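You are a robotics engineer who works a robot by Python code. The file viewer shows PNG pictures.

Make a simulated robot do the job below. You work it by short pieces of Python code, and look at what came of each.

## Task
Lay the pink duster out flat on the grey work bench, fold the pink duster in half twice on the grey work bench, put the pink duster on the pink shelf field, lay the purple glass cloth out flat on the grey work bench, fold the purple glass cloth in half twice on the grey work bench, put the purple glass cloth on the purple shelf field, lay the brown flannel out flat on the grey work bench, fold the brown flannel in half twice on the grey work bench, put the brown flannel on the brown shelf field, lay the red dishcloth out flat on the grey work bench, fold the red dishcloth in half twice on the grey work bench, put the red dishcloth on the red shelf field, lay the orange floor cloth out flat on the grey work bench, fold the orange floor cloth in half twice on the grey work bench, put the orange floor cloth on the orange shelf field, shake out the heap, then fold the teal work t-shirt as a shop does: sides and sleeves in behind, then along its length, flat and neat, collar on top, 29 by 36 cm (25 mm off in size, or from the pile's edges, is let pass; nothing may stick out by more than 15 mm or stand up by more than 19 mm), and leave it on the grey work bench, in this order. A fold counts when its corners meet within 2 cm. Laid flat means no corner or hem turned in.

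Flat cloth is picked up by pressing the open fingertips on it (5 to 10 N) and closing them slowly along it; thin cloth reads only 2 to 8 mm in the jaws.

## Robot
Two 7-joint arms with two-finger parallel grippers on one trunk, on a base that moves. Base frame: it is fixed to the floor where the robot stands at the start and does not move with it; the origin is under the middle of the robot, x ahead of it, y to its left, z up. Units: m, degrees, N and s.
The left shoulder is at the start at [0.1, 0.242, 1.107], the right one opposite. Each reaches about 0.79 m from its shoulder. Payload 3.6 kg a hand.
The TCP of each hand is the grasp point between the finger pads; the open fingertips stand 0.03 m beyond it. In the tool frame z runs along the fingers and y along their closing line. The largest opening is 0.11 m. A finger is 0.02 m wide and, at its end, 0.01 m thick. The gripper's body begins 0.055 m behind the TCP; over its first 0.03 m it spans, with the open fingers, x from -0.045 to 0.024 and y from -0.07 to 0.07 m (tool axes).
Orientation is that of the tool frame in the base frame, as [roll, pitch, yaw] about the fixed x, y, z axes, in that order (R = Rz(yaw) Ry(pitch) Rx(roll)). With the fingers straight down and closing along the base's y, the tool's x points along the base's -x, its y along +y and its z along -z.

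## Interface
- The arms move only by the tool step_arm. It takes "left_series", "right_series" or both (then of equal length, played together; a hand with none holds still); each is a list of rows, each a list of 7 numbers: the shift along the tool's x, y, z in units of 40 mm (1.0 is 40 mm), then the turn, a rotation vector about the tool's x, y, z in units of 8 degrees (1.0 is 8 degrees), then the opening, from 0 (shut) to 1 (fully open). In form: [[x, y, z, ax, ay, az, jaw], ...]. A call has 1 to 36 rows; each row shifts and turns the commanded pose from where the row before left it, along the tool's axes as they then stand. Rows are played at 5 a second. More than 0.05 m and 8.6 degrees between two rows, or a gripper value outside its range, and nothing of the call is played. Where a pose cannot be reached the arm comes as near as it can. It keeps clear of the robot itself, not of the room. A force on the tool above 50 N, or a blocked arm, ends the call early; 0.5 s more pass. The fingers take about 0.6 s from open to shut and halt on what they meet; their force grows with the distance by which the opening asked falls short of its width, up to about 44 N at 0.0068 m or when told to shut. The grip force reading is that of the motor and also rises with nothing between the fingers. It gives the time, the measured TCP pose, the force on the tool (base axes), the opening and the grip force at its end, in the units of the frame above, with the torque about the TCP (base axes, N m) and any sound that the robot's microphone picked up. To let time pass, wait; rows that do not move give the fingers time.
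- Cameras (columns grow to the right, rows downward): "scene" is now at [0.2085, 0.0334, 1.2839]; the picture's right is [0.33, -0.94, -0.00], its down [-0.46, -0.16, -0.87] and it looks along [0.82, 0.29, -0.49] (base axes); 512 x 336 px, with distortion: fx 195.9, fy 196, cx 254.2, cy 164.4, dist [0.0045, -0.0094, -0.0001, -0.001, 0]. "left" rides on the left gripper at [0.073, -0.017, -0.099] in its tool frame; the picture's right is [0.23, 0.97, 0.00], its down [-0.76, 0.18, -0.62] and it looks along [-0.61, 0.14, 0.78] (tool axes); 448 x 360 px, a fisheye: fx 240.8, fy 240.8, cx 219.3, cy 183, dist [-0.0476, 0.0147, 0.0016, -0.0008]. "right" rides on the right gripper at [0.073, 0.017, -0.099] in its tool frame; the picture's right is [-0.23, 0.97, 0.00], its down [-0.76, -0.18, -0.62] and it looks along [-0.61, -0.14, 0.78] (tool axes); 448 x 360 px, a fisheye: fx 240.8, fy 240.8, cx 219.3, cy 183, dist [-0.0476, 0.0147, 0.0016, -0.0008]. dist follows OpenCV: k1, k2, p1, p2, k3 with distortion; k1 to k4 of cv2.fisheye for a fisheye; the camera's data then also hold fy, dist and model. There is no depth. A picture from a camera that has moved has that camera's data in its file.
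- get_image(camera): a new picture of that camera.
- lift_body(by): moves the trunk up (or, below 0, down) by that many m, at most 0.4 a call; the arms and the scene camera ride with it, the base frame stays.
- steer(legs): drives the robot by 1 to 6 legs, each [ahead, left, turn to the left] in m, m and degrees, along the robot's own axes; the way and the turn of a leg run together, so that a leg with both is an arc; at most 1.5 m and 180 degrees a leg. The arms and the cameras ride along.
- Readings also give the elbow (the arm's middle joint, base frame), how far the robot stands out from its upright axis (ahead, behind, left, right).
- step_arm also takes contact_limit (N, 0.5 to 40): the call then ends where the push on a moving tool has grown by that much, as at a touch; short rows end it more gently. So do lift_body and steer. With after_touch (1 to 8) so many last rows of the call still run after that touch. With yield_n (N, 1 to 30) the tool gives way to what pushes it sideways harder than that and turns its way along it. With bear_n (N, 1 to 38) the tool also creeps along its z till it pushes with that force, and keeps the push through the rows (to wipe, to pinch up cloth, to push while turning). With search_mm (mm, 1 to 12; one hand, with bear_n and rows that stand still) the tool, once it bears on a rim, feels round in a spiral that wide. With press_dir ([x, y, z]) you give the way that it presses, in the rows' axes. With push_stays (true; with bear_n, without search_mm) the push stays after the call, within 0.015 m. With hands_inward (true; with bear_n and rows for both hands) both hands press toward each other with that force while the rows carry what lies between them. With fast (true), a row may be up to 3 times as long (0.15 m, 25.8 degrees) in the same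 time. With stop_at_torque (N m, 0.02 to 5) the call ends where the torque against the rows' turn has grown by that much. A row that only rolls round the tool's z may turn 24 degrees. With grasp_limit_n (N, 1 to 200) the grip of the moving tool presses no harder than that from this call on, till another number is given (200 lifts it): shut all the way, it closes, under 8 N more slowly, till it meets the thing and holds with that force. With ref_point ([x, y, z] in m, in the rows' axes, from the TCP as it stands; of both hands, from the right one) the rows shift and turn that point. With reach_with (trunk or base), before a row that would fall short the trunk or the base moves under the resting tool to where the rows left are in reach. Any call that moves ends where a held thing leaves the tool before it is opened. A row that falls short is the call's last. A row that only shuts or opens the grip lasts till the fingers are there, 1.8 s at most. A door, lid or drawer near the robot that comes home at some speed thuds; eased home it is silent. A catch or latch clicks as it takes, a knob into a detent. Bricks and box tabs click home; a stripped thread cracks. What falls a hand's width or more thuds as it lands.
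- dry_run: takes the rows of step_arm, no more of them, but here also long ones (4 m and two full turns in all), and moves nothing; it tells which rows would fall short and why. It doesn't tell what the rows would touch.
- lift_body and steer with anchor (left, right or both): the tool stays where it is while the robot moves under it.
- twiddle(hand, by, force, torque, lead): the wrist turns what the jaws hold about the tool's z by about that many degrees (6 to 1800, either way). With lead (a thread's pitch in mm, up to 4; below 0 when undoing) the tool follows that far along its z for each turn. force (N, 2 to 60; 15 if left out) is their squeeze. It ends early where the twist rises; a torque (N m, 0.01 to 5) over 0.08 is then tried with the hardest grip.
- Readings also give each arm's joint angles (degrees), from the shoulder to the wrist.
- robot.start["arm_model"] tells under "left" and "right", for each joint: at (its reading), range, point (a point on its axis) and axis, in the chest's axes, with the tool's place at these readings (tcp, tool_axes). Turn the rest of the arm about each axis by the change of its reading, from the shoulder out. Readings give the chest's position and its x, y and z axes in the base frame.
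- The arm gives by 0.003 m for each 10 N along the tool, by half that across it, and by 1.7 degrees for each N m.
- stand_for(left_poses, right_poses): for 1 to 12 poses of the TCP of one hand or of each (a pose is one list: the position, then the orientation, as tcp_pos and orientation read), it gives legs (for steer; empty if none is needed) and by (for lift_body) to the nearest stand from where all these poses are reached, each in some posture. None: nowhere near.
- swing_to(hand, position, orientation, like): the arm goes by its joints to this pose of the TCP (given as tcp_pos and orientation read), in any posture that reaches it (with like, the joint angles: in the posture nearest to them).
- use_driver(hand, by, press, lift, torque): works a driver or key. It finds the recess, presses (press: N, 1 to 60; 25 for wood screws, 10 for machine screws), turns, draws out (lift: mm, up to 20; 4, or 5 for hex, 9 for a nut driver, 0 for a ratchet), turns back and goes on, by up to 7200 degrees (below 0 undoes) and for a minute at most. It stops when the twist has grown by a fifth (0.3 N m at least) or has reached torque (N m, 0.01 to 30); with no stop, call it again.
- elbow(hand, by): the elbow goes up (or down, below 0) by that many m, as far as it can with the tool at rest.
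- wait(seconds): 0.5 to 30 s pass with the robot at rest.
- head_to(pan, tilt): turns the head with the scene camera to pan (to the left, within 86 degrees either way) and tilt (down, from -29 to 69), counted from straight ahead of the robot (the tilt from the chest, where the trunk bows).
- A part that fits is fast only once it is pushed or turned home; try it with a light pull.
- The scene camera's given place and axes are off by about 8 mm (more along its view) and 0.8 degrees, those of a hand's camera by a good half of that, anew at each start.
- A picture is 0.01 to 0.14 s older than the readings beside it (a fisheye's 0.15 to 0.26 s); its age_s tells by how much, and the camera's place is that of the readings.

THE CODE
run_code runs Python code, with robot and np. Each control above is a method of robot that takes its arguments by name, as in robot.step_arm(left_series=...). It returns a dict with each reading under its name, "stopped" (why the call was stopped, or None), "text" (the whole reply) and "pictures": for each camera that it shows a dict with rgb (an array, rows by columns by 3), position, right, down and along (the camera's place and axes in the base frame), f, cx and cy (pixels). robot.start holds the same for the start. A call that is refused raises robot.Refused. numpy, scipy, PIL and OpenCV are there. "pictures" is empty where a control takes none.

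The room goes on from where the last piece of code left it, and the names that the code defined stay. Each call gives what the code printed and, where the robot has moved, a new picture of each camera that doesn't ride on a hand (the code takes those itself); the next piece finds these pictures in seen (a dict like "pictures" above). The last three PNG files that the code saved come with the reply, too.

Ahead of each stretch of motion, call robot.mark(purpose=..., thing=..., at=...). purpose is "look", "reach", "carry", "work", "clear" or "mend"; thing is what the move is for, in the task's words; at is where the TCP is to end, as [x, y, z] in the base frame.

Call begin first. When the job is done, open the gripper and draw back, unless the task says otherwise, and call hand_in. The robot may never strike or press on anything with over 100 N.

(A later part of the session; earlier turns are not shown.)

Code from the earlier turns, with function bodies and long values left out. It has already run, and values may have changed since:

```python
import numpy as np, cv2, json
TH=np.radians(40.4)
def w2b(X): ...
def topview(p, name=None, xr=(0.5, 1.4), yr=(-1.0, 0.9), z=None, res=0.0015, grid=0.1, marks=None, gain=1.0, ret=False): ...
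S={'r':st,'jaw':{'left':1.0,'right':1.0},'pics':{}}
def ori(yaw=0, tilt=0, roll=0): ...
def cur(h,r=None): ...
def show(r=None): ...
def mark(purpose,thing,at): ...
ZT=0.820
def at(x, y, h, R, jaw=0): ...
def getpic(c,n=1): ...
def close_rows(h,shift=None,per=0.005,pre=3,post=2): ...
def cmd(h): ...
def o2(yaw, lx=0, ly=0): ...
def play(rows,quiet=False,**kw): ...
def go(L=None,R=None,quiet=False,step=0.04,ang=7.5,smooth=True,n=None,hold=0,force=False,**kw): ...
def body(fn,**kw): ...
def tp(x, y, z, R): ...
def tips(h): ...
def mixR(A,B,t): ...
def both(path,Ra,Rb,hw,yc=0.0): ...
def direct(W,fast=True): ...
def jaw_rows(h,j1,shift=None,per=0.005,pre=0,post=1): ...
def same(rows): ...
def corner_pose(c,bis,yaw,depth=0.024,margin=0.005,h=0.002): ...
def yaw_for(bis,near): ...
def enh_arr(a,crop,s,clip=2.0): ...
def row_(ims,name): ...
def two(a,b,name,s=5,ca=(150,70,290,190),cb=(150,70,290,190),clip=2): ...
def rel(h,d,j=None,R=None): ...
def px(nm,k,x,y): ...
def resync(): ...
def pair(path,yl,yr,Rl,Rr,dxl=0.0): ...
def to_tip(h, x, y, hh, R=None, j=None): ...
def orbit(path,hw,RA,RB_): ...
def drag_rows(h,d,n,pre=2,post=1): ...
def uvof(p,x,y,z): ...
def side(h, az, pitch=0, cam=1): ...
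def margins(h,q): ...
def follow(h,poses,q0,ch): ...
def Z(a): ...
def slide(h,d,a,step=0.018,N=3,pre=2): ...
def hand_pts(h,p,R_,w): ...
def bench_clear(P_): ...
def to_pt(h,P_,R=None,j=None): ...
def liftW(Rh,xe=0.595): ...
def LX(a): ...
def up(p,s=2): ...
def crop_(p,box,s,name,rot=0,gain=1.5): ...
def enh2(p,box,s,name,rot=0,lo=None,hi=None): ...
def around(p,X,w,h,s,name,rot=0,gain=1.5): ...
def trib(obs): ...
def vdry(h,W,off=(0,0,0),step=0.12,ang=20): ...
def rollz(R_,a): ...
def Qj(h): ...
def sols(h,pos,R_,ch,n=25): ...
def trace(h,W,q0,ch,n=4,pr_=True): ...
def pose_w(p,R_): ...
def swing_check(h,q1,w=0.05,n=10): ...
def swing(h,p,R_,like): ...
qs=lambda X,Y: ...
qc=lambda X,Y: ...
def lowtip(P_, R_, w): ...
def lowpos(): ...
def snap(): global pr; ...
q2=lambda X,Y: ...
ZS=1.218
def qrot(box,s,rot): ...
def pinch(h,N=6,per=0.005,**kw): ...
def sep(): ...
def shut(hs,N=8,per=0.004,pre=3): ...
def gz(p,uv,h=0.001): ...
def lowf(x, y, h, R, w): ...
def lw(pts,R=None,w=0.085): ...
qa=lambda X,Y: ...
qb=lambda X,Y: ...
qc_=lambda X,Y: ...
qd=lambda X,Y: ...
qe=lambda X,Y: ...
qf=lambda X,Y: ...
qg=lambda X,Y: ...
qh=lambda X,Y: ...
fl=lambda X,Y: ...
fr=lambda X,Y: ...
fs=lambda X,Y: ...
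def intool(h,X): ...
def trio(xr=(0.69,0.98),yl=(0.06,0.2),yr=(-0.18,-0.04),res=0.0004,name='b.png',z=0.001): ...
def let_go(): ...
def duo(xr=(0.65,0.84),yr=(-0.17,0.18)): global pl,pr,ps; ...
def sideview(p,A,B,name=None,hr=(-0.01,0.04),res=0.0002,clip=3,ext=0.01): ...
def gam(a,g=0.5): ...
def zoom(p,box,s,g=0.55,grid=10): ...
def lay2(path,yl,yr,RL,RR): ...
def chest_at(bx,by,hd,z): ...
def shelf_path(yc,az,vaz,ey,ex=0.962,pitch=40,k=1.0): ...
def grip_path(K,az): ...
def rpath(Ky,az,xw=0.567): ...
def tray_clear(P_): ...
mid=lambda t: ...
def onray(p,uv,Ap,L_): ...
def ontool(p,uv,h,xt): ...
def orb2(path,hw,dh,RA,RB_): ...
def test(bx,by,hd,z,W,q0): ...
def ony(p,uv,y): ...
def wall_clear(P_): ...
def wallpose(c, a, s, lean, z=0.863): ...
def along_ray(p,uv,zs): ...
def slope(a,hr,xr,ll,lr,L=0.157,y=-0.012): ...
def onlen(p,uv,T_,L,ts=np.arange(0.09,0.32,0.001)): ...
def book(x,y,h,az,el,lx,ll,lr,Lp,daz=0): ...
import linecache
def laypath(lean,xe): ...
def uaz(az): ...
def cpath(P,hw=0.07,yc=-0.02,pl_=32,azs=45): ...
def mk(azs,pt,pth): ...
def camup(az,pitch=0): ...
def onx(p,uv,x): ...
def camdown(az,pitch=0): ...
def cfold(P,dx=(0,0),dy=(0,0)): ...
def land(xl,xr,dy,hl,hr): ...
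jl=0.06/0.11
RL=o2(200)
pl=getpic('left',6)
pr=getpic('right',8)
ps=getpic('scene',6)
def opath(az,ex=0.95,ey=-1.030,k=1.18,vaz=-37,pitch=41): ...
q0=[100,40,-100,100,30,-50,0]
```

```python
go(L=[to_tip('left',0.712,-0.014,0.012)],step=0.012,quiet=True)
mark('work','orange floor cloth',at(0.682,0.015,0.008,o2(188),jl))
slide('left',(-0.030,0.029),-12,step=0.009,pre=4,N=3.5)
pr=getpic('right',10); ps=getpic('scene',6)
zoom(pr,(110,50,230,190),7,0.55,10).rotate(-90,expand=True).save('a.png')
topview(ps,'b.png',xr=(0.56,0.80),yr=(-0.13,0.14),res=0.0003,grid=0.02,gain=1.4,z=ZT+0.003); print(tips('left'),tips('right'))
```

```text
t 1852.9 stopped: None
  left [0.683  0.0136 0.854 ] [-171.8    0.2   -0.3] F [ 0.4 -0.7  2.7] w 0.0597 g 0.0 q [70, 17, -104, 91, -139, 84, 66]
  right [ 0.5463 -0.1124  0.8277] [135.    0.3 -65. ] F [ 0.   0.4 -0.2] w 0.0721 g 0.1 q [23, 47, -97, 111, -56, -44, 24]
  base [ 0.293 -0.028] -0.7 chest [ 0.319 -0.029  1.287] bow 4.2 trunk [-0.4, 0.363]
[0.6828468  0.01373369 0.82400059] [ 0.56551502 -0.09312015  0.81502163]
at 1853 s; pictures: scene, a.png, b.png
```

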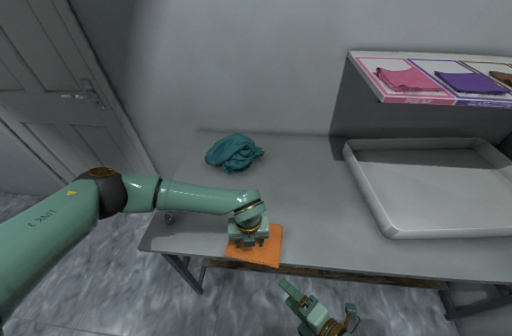

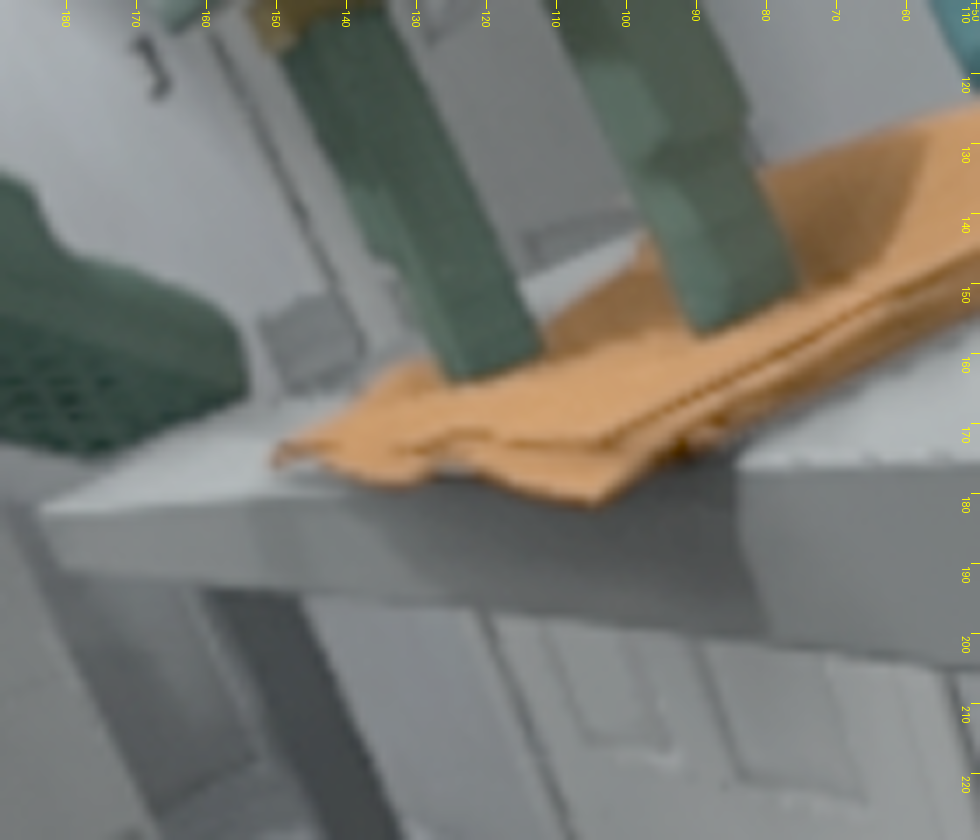

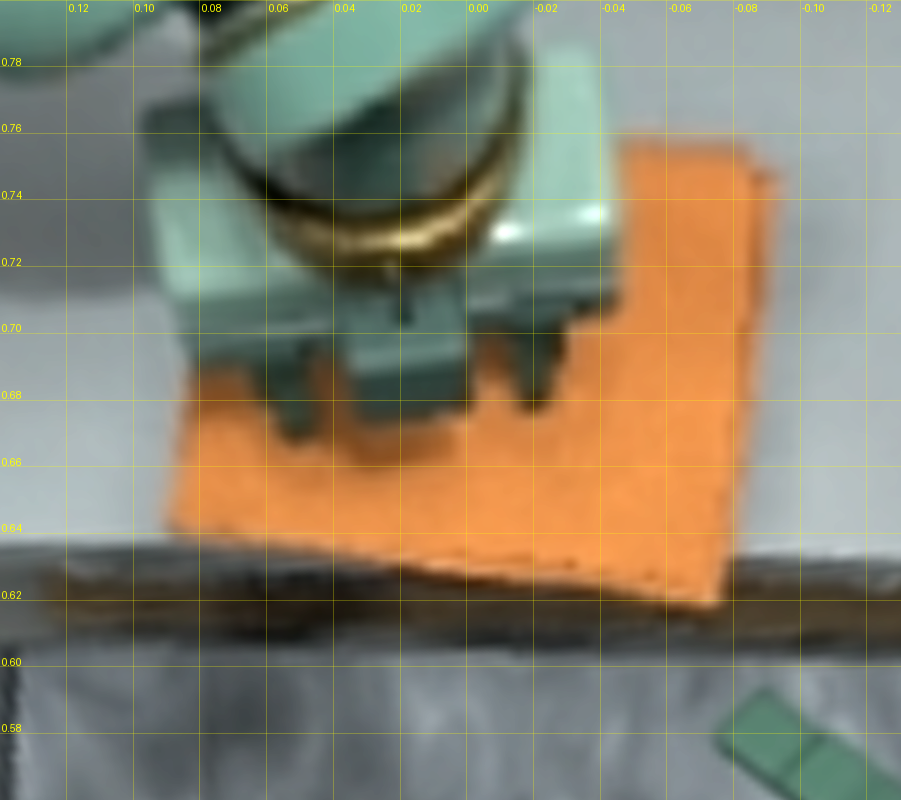

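```python
S['cmd'].pop('left',None)
slide('left',(-0.019,0.014),-5,step=0.007,pre=2,N=4)
pr=getpic('right',10); ps=getpic('scene',6)
zoom(pr,(130,70,230,190),9,0.55,10).rotate(-90,expand=True).save('a.png')
topview(ps,'b.png',xr=(0.56,0.80),yr=(-0.13,0.14),res=0.0003,grid=0.02,gain=1.4,z=ZT+0.003); print(tips('left'),tips('right'))
```

```text
t 1854.7 stopped: None
  left [0.6628 0.0289 0.8532] [-177.2   -0.    -0.6] F [ 0.7 -0.3  3.7] w 0.0597 g 0.0 q [70, 20, -107, 97, -141, 84, 64]
  right [ 0.5463 -0.1125  0.8276] [135.    0.3 -65. ] F [0.5 0.5 0.2] w 0.0721 g 0.1 q [23, 47, -97, 111, -56, -44, 24]
  base [ 0.293 -0.028] -0.7 chest [ 0.319 -0.03   1.287] bow 4.2 trunk [-0.4, 0.363]
[0.66278322 0.02923821 0.82320164] [ 0.56552636 -0.09326112  0.81492163]
at 1855 s; pictures: scene, a.png, b.png
```

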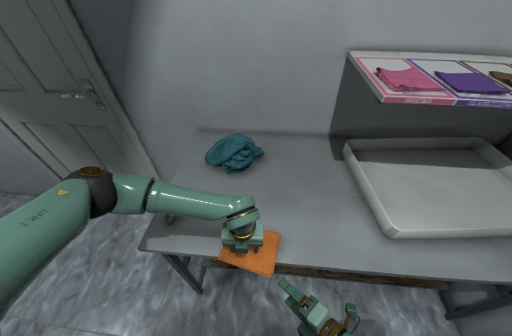

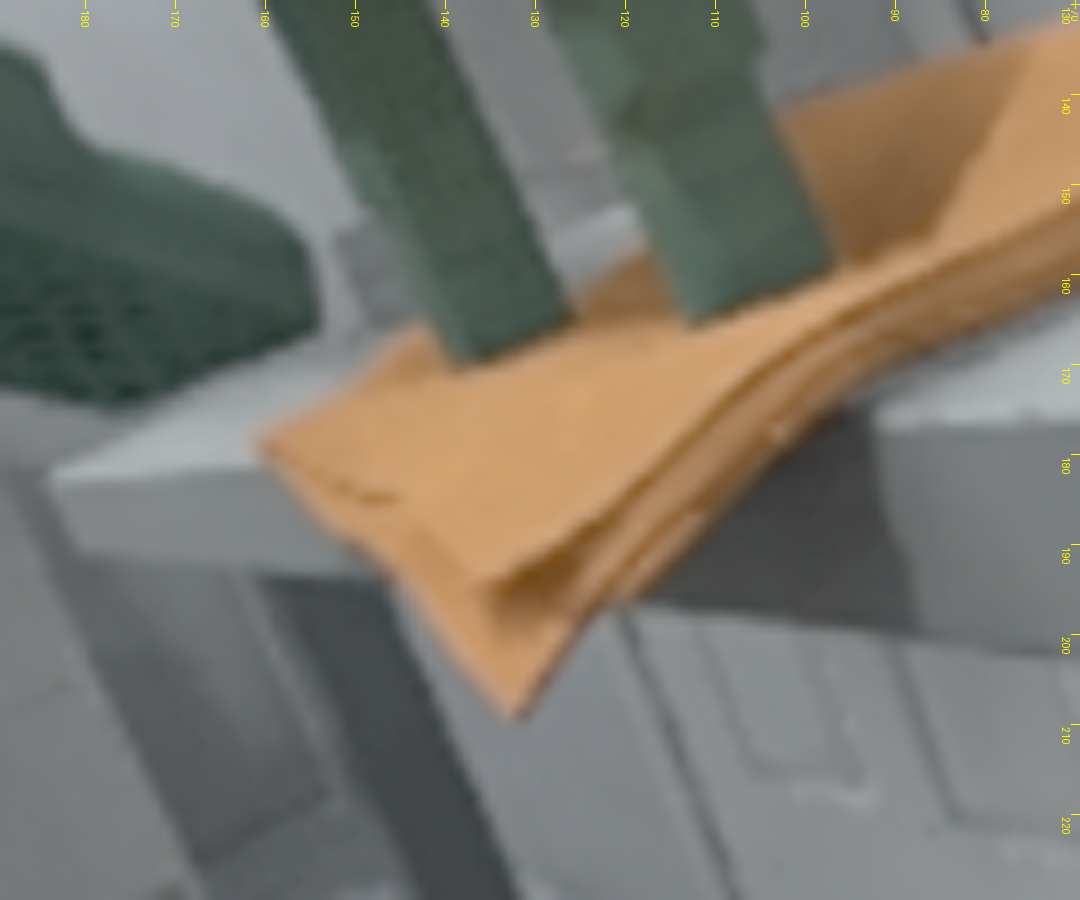

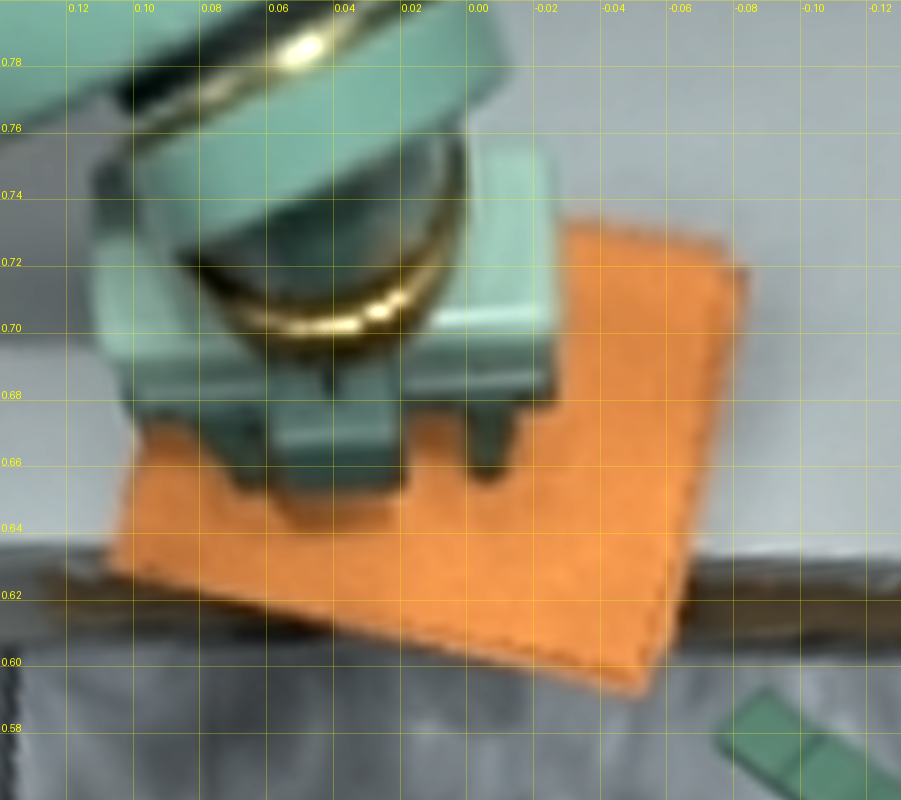

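```python
S['cmd'].pop('left',None)
Rs=side('right',43,25,-1); u=uaz(43)
j=0.072/0.11; T_=np.array([0.6222,-0.0258,0.824])
G1=T_+0.012*u+[0,0,-0.012]
print([bench_clear(hand_pts('right',tp(*(G1+t*(T_-G1)),Rs),Rs,0.072*(1-t))) for t in(0,0.25,0.5,0.75,1)])
mark('reach','orange floor cloth',tp(*T_,Rs))
Lw=[rel('left',[0.003,0,0.03]),(np.array([0.68,0.10,0.94]),ori(200,5),0.3),(np.array([0.68,0.21,0.97]),ori(215,10),0.3)]
Rw=[rel('right',(0,0,0)),to_pt('right',G1-0.055*u,Rs,j),to_pt('right',G1,Rs,j)]
go(L=Lw,R=Rw,step=0.035,quiet=True)
print(bench_clear(hand_pts('right',*cur('right'),0.072)))
pr0=getpic('right',6)
play({'right':close_rows('right',shift=tuple(-0.012*u+[0,0,0.012]),pre=0,post=3,per=0.007)})
print(tips('right'))
pr=getpic('right',6); ps=getpic('scene',4)
row_([zoom(pr0,(150,80,290,220),5,0.5,10).rotate(-90,expand=True),zoom(pr,(150,80,290,220),5,0.5,10).rotate(-90,expand=True)],'b.png')
topview(ps,'a.png',xr=(0.56,0.80),yr=(-0.13,0.14),res=0.0003,grid=0.02,gain=1.4,z=ZT+0.004)
```

```text
[(0.0083, 30), (0.0077, 30), (0.0072, 30), (0.0066, 30), (0.0072, 29)]
(0.0088, 30)
t 1859.3 stopped: None
  left [0.6776 0.2112 0.97  ] [-144.9   10.3   -0.2] F [-0.2  0.3  0.5] w 0.0332 g 0.1 q [78, 55, -94, 111, -122, 92, 64]
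  right [ 0.6026 -0.0442  0.8385] [133.1   0.4 -65.3] F [-0.1  0.5  4.6] w 0.0045 g 44.1 q [28, 34, -94, 106, -38, -46, 12]
  base [ 0.293 -0.028] -0.7 chest [ 0.319 -0.029  1.287] bow 4.2 trunk [-0.4, 0.363]
[ 0.62240487 -0.02547873  0.82596429]
at 1859 s; pictures: scene, b.png, a.png
```

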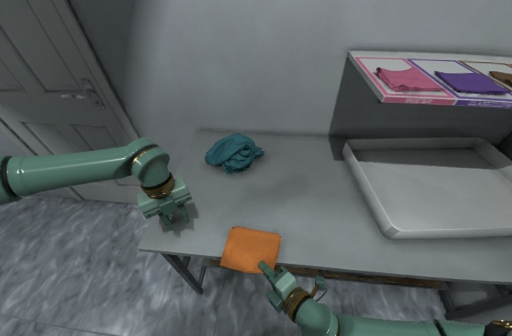

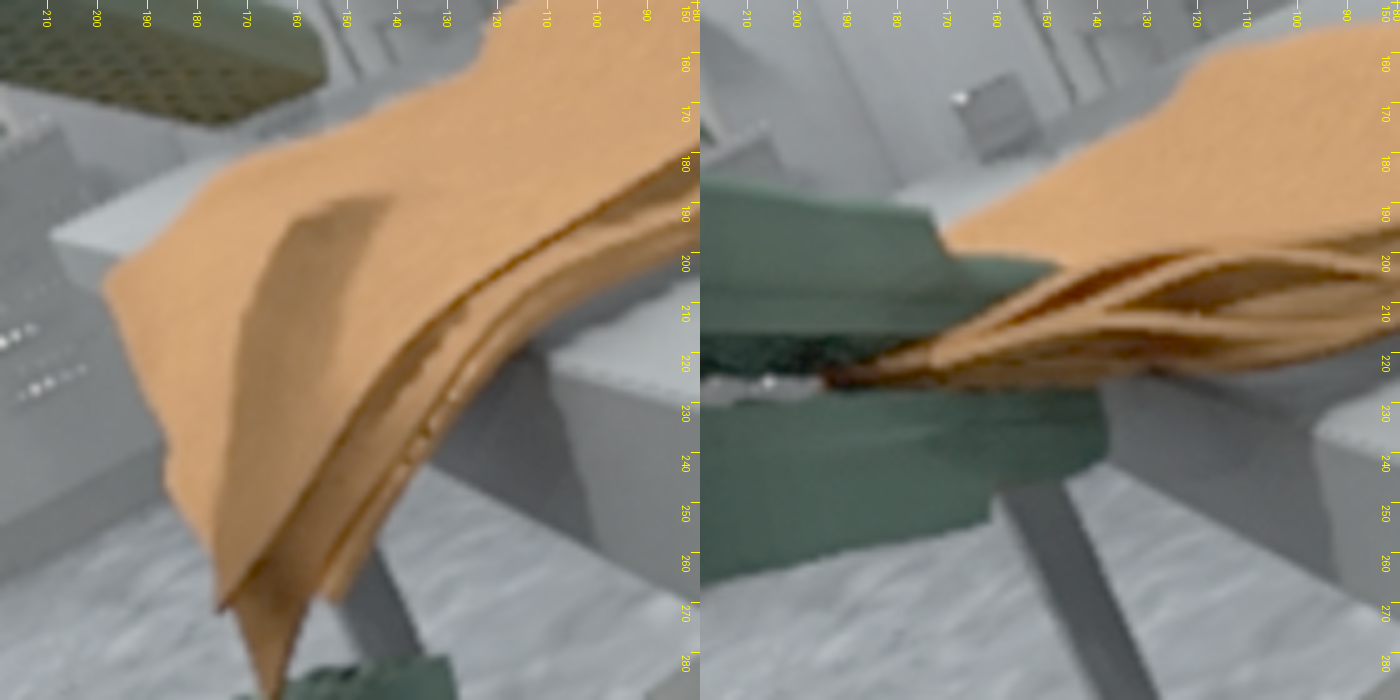

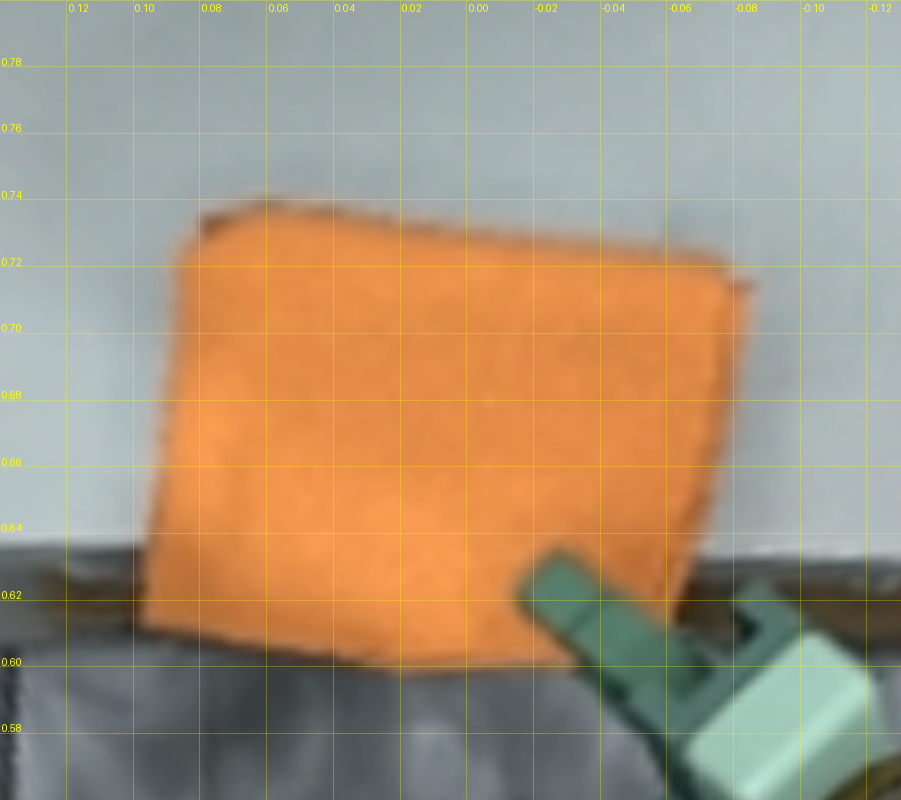

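```python
mark('carry','orange floor cloth',[0.94,-1.01,1.25])
Rh=side('right',25,35,-1); R2=side('right',37,31,-1)
go(R=[(tp(0.640,-0.014,0.872,Rs),Rs,0),(tp(0.70,-0.02,0.96,R2),R2,0),(tp(0.735,-0.10,1.07,Rh),Rh,0)],step=0.035,quiet=True)
body('lift_body',by=0.235); show()
print([l for l in S['r']['text'].split('\n') if 'stands out' in l or 'ahead' in l][:2]); print({k:v for k,v in S['r'].items() if 'stand' in k or 'out' in k})
ps=getpic('scene',3); pr=getpic('right',3); pl=getpic('left',2)
zoom(ps,(220,100,360,260),6,0.7,10).save('a.png'); zoom(pr,(100,0,400,260),3,0.5,20).rotate(-90,expand=True).save('b.png')
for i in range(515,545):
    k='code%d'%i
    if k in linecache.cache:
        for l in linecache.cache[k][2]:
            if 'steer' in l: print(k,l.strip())
```

```text
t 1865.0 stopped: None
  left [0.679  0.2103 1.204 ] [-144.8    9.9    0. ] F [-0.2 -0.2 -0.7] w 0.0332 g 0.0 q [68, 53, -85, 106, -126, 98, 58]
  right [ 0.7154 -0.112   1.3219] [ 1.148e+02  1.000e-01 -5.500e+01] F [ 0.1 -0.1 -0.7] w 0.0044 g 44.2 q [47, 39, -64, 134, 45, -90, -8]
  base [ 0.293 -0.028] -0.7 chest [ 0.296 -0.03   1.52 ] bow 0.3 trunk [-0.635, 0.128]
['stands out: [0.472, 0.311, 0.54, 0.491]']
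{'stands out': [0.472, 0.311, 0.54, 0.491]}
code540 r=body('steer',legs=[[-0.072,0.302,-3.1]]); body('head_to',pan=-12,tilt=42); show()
at 1866 s; pictures: scene, a.png, b.png
```

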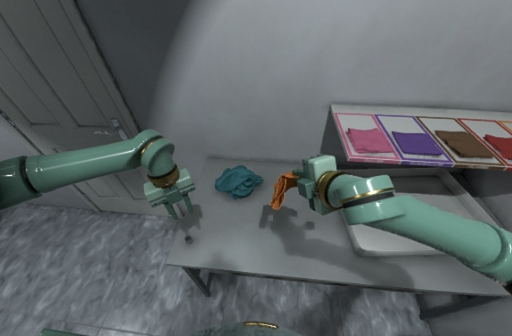

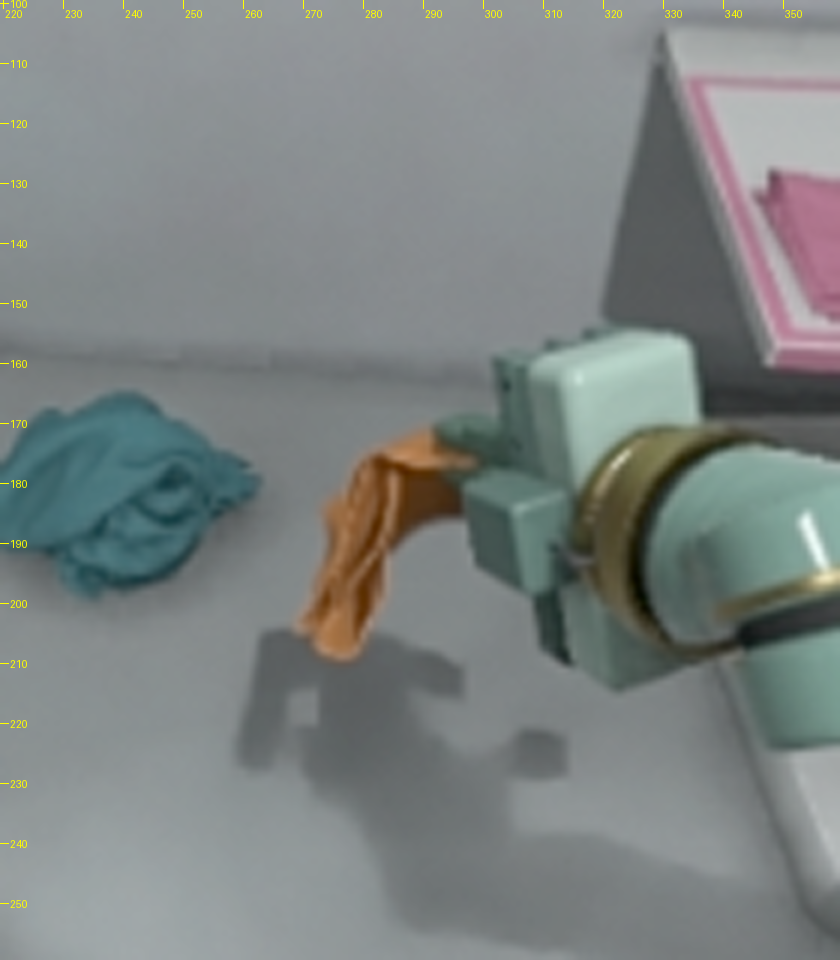

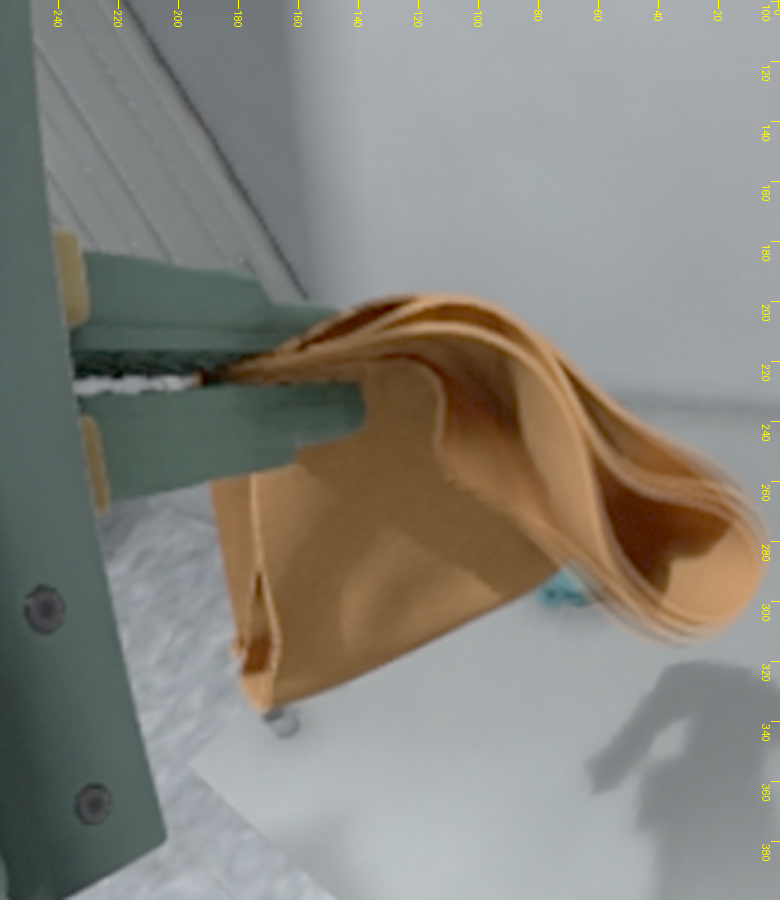

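```python
body('steer',legs=[[0.08,-0.298,2]]); body('head_to',pan=-70,tilt=66); show()
ps=getpic('scene',3); zoom(ps,(0,0,512,336),2.4,0.7,50).save('a.png')
topview(ps,'b.png',xr=(-0.1,1.0),yr=(-1.2,0.1),z=0.02,res=0.0015,grid=0.1,gain=1.3)
```

```text
t 1870.4 stopped: None
  left [ 0.7552 -0.0791  1.2043] [-143.    10.1   -0.5] F [ 0.5 -0.5 -0.7] w 0.0332 g 0.1 q [68, 52, -85, 105, -126, 98, 58]
  right [ 0.8007 -0.4001  1.3216] [ 1.168e+02  1.000e-01 -5.480e+01] F [-0.3  0.3 -0.8] w 0.0044 g 43.8 q [47, 39, -64, 134, 45, -90, -8]
  base [ 0.379 -0.33 ] 1.2 chest [ 0.379 -0.329  1.52 ] bow 0.2 trunk [-0.634, 0.129]
at 1871 s; pictures: scene, a.png, b.png
```

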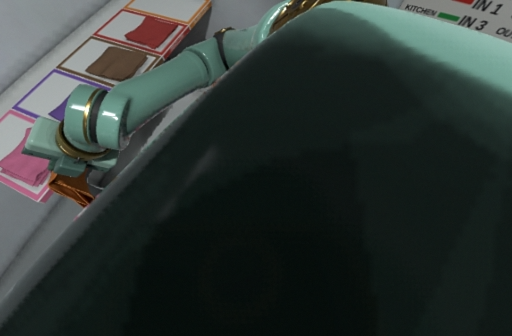

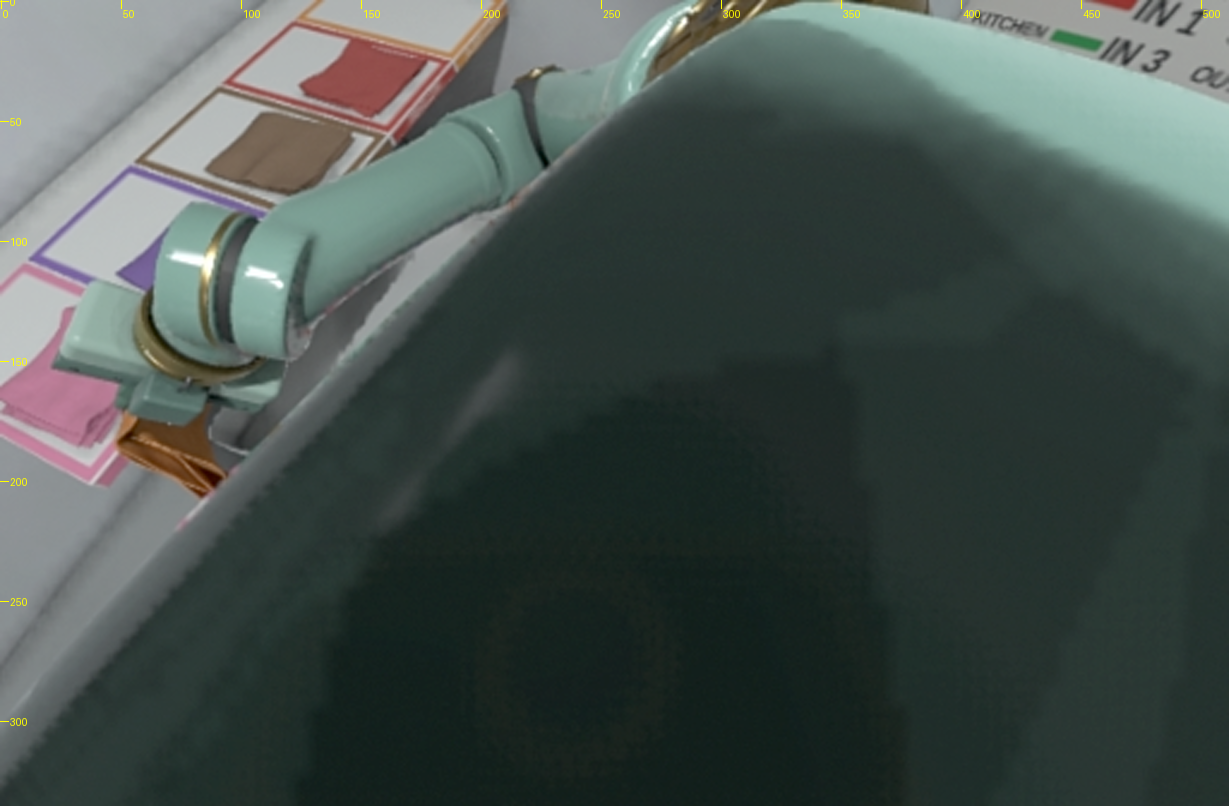

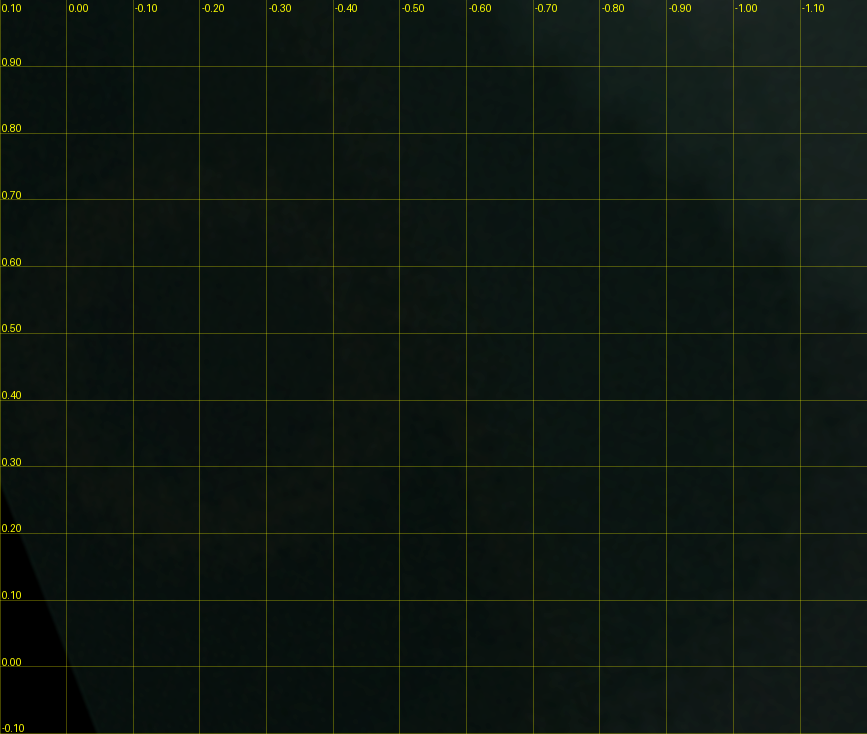

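```python
body('head_to',pan=-45,tilt=32)
pl=getpic('left',3); pr=getpic('right',3); ps=getpic('scene',3)
row_([zoom(pl,(0,0,448,360),1.8,0.5,50),zoom(pr,(0,0,448,360),1.8,0.5,50)],'a.png')
def opath(az,ex=0.955,ey=-1.028,k=1.12,vaz=-37,pitch=(41,41,41,41,38)):
    E=np.array([ex,ey]); v=uaz(vaz)[:2]; Rg=side('right',az,27,-1)
    return [(tp(*(E+v*s*k),ZS+h*k,side('right',az,pt,-1)),side('right',az,pt,-1),0) for (s,h),pt in zip([(.116,.172),(.108,.128),(.092,.099),(.063,.066),(.031,.037)],pitch)]+[(tp(*E,ZS+0.0145,Rg),Rg,0)]
def at_stand(W,bx,by,hd):
    b=S['r']['robot x, y, heading']; p0=np.r_[w2b([b[0],b[1],0])[:2],0]; h0=b[2]-np.degrees(TH)
    A=Z(h0-hd); return [(p0+A@(np.array(p)-[bx,by,0]),A@R_,j) for p,R_,j in W]
Rm=side('right',2,35,-1); Rm2=side('right',-24,30,-1)
Wc=[(tp(0.825,-0.60,1.41,Rm),Rm,0),(tp(0.90,-0.85,1.44,Rm2),Rm2,0)]
for hd in(1.2,10,18,28):
    for az,pt in[(-40,(25,25,28,32,32)),(-48,(25,25,28,32,32)),(-44,(35,35,35,35,35))]:
        print(hd,az,pt[0],vdry('right',at_stand(Wc+opath(az,pitch=pt),0.379,-0.33,hd))[:170])
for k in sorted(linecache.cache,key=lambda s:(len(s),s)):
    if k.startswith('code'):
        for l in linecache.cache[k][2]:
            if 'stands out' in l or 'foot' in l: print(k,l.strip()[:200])
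```

```text
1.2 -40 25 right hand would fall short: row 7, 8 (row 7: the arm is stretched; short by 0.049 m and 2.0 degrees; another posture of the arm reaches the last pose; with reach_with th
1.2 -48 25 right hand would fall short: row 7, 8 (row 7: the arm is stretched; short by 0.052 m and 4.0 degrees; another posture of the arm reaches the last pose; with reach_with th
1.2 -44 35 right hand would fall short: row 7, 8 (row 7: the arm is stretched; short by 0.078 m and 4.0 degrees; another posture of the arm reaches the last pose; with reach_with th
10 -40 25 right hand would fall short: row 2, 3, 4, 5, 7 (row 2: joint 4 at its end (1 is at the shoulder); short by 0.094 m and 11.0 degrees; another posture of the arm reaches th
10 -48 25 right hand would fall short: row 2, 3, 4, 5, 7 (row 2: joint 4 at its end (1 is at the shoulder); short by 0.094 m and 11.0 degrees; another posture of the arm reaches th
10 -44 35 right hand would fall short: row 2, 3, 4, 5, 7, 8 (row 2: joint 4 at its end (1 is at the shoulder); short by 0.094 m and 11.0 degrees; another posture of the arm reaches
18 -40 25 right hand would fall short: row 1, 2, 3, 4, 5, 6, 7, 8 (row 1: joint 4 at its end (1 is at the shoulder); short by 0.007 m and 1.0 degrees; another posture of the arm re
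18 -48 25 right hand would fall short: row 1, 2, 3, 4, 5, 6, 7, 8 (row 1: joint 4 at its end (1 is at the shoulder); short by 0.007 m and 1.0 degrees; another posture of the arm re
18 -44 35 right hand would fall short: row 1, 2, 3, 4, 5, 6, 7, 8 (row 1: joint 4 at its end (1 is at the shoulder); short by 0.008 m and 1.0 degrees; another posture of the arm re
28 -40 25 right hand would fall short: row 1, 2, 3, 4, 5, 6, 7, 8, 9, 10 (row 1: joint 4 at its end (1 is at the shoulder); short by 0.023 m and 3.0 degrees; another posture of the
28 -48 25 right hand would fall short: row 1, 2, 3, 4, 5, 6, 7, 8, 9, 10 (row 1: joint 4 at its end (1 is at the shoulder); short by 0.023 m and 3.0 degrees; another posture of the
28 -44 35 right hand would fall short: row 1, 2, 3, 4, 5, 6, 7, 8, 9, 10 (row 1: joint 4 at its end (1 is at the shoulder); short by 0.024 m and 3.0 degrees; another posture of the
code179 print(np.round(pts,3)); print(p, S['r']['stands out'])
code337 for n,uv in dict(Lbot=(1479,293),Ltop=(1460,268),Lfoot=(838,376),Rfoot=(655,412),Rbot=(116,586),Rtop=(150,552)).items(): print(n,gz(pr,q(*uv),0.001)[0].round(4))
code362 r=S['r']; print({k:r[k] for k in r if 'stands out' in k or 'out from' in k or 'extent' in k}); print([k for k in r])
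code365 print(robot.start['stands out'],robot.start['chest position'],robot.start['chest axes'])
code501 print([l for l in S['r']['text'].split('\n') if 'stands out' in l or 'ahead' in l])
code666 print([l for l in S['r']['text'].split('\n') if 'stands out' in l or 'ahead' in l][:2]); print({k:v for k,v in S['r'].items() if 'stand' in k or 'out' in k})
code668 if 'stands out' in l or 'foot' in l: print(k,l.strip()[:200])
at 1872 s; pictures: scene, a.png
```

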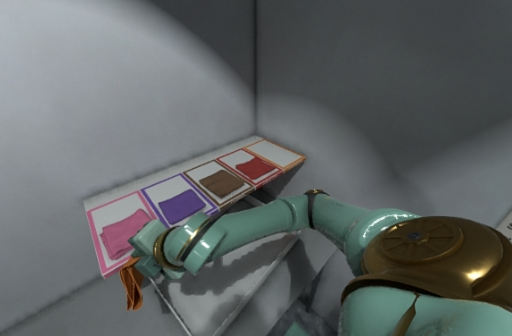

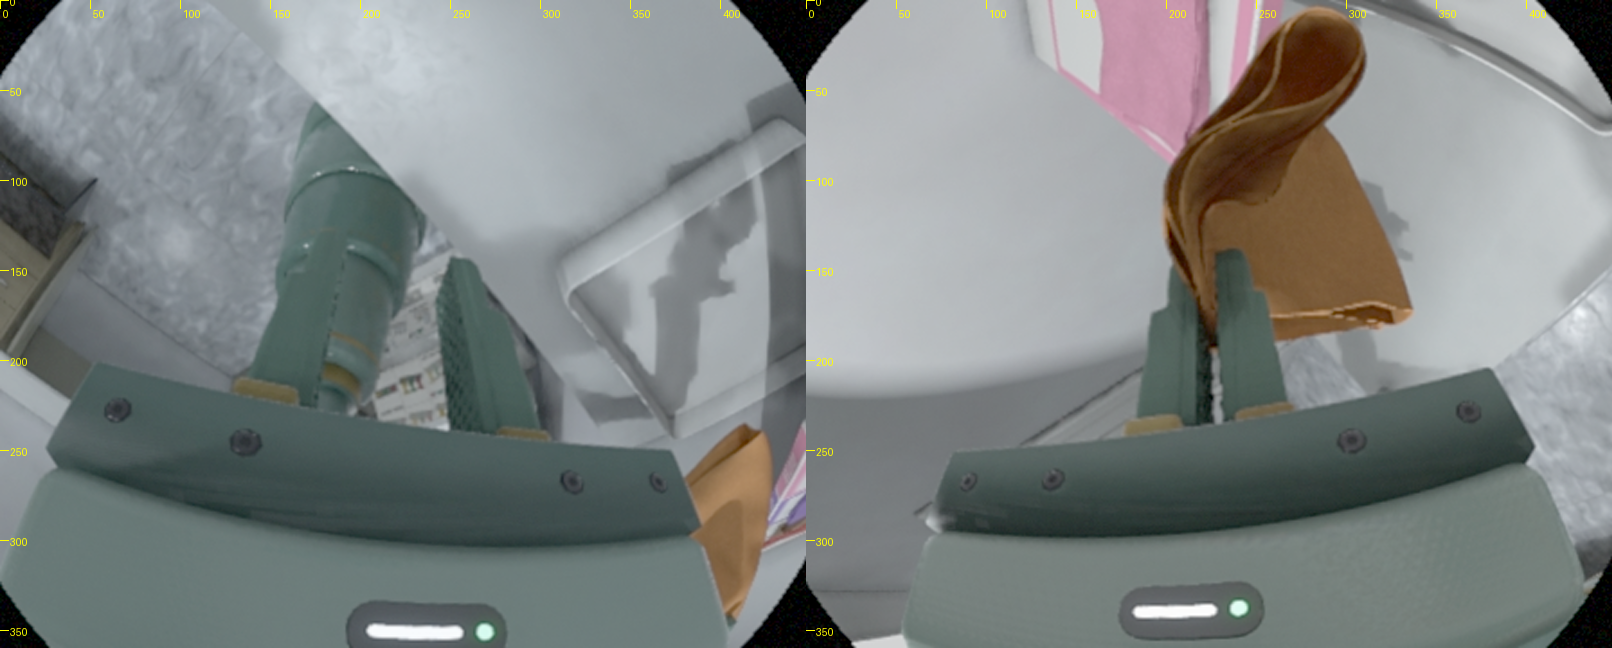

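```python
Ra_=side('right',30,33,-1); Rm=side('right',5,30,-1); Rm2=side('right',-24,27,-1)
Wc=[(tp(0.88,-0.27,1.42,Ra_),Ra_,0),(tp(0.98,-0.55,1.44,Rm),Rm,0),(tp(1.0,-0.88,1.44,Rm2),Rm2,0)]
for hd,bx,by in[(14,0.379,-0.33),(20,0.379,-0.33),(26,0.379,-0.33),(32,0.379,-0.33),(20,0.385,-0.35),(26,0.385,-0.35)]:
    for az,pt in[(-40,(25,25,28,32,32)),(-46,(25,25,28,32,32)),(-42,(18,20,25,30,32))]:
        print(hd,by,az,pt[0],vdry('right',at_stand(Wc+opath(az,pitch=pt),bx,by,hd))[29:130])
```

```text
14 -0.33 -40 25 row 8 (row 8: the arm is stretched; short by 0.01 m and 1.0 degrees; another posture of the arm reach
14 -0.33 -46 25 row 8 (row 8: the arm is stretched; short by 0.01 m and 1.0 degrees; another posture of the arm reach
14 -0.33 -42 18 
20 -0.33 -40 25 
20 -0.33 -46 25 
20 -0.33 -42 18 
26 -0.33 -40 25 
26 -0.33 -46 25 
26 -0.33 -42 18 
32 -0.33 -40 25 row 3, 4 (row 3: joint 4 at its end (1 is at the shoulder); short by 0.061 m and 5.0 degrees; another
32 -0.33 -46 25 row 3, 4 (row 3: joint 4 at its end (1 is at the shoulder); short by 0.061 m and 5.0 degrees; another
32 -0.33 -42 18 row 3, 4 (row 3: joint 4 at its end (1 is at the shoulder); short by 0.061 m and 5.0 degrees; another
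20 -0.35 -40 25 
20 -0.35 -46 25 
20 -0.35 -42 18 
26 -0.35 -40 25 
26 -0.35 -46 25 
26 -0.35 -42 18
at 1872 s; pictures: scene
```

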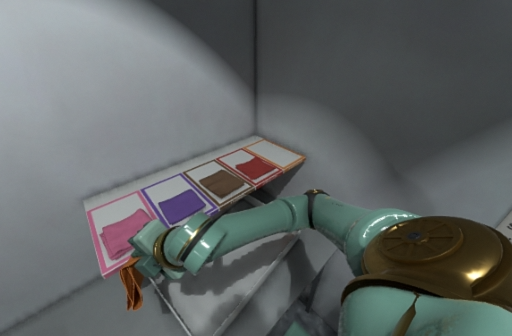

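```python
body('steer',legs=[[0.0,0.0,19.5]],contact_limit=15); body('head_to',pan=-66,tilt=28); show()
az=-42; Rf=side('right',az,24,-1)
Wc=[(tp(0.90,-0.33,1.42,Ra_),Ra_,0),(tp(0.98,-0.58,1.44,Rm),Rm,0),(tp(1.01,-0.88,1.44,Rm2),Rm2,0),(tp(1.035,-1.03,1.425,Rf),Rf,0)]
r=go(R=Wc,step=0.035,hold=4); print(r['right_elbow'] if 'right_elbow' in r else '')
ps=getpic('scene',4); pr=getpic('right',4)
zoom(ps,(190,70,340,200),7,0.7,grid=10).save('a.png'); zoom(pr,(100,0,420,260),3,0.5,20).rotate(-90,expand=True).save('b.png')
```

```text
t 1876.7 stopped: None
  left [0.6483 0.0335 1.204 ] [-123.1   10.    -0.5] F [0.4 0.3 0.5] w 0.0332 g 0.1 q [68, 52, -85, 105, -126, 98, 58]
  right [ 0.7978 -0.2522  1.3216] [136.5   0.2 -54.9] F [ 0.2 -0.2 -0.7] w 0.0044 g 44.6 q [47, 39, -64, 134, 45, -90, -8]
  base [ 0.375 -0.33 ] 21.1 chest [ 0.379 -0.329  1.521] bow 0.2 trunk [-0.634, 0.129]
t 1882.6 stopped: None
  left [0.6493 0.0339 1.2048] [-123.1   10.    -0.5] F [-0.3 -0.   0.8] w 0.0332 g 0.1 q [69, 52, -85, 105, -126, 99, 58]
  right [ 1.0138 -1.0115  1.4385] [ 47.6  -0.1 -66. ] F [ 0.   0.  -0.2] w 0.0044 g 43.4 q [43, 96, -50, 68, 51, -46, -10]
  base [ 0.375 -0.33 ] 21.1 chest [ 0.379 -0.329  1.52 ] bow 0.3 trunk [-0.634, 0.129]
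[1.0006, -0.2477, 1.5383]
at 1884 s; pictures: scene, a.png, b.png
```

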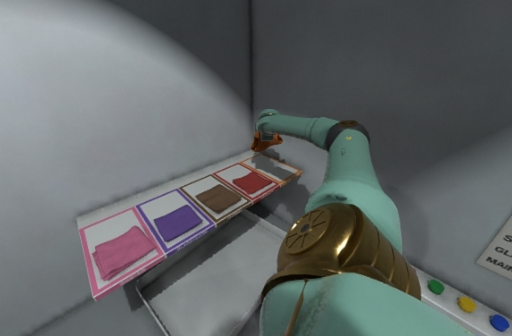

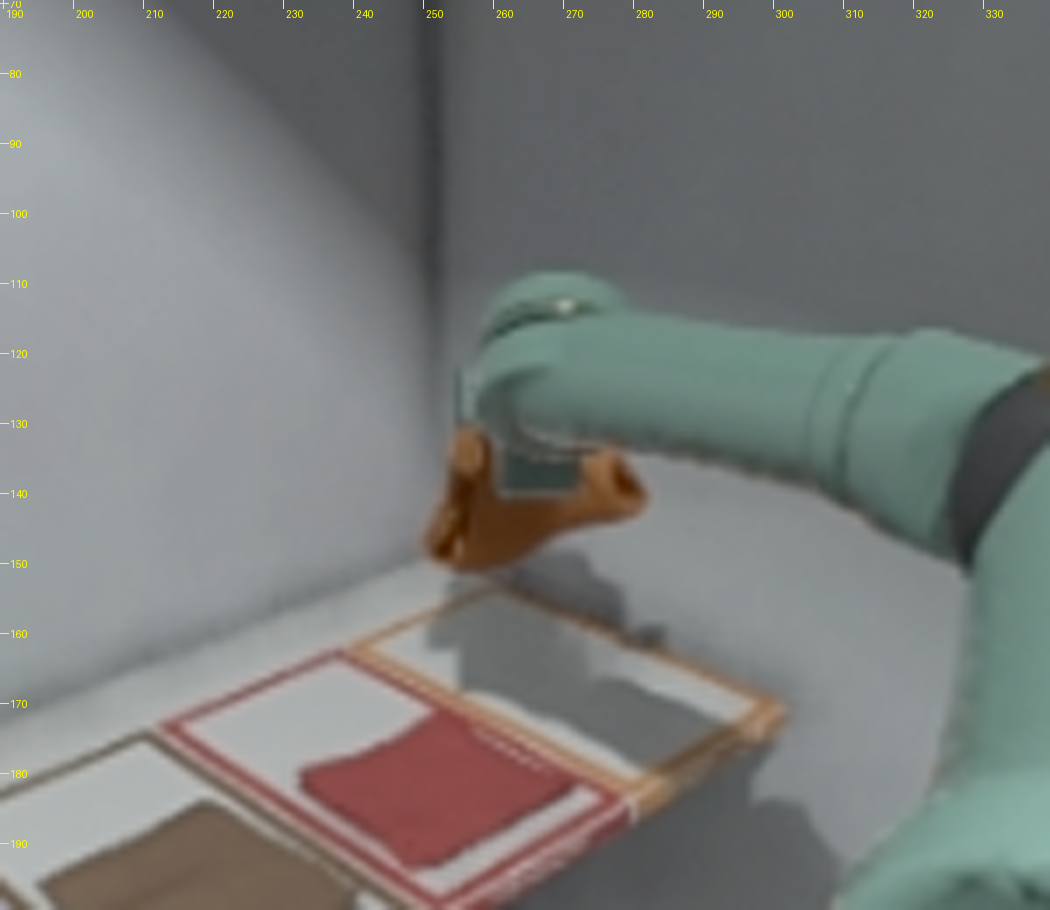

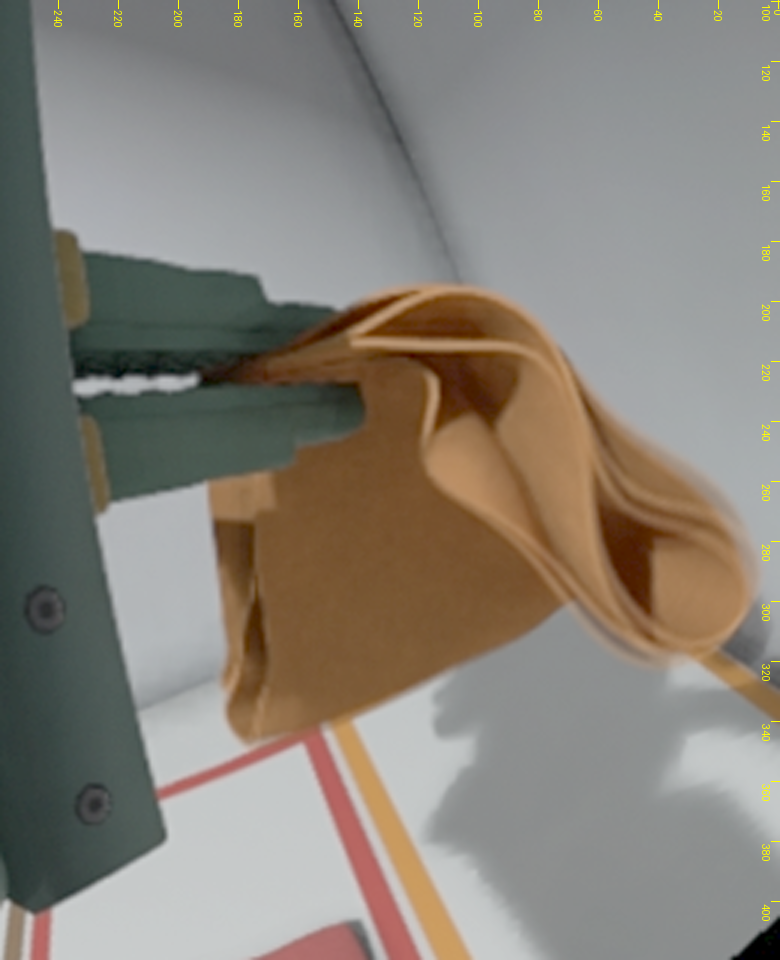

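```python
pr=getpic('right',10); ps=getpic('scene',10)
zoom(pr,(185,70,275,205),9,0.5,10).rotate(-90,expand=True).save('b.png')
print('tip',trib([(pr,(345,178)),(ps,(252,149))]),'spine end',trib([(pr,(295,9)),(ps,(281.5,141))]))
topview(ps,'c.png',xr=(0.86,1.24),yr=(-1.22,-0.78),res=0.0005,grid=0.02,gain=1.3,z=ZS)
topview(pr,'a.png',xr=(0.86,1.24),yr=(-1.22,-0.78),res=0.0005,grid=0.02,gain=1.3,z=ZS); print(tips('right'))
```

```text
tip (array([ 1.0566, -0.9766,  1.3353]), array([4.2, 0.8])) spine end (array([ 0.9648, -1.0749,  1.3754]), array([2.3, 0.3]))
[ 1.03402893 -1.02995801  1.42629792]
at 1884 s; pictures: b.png, c.png, a.png
```

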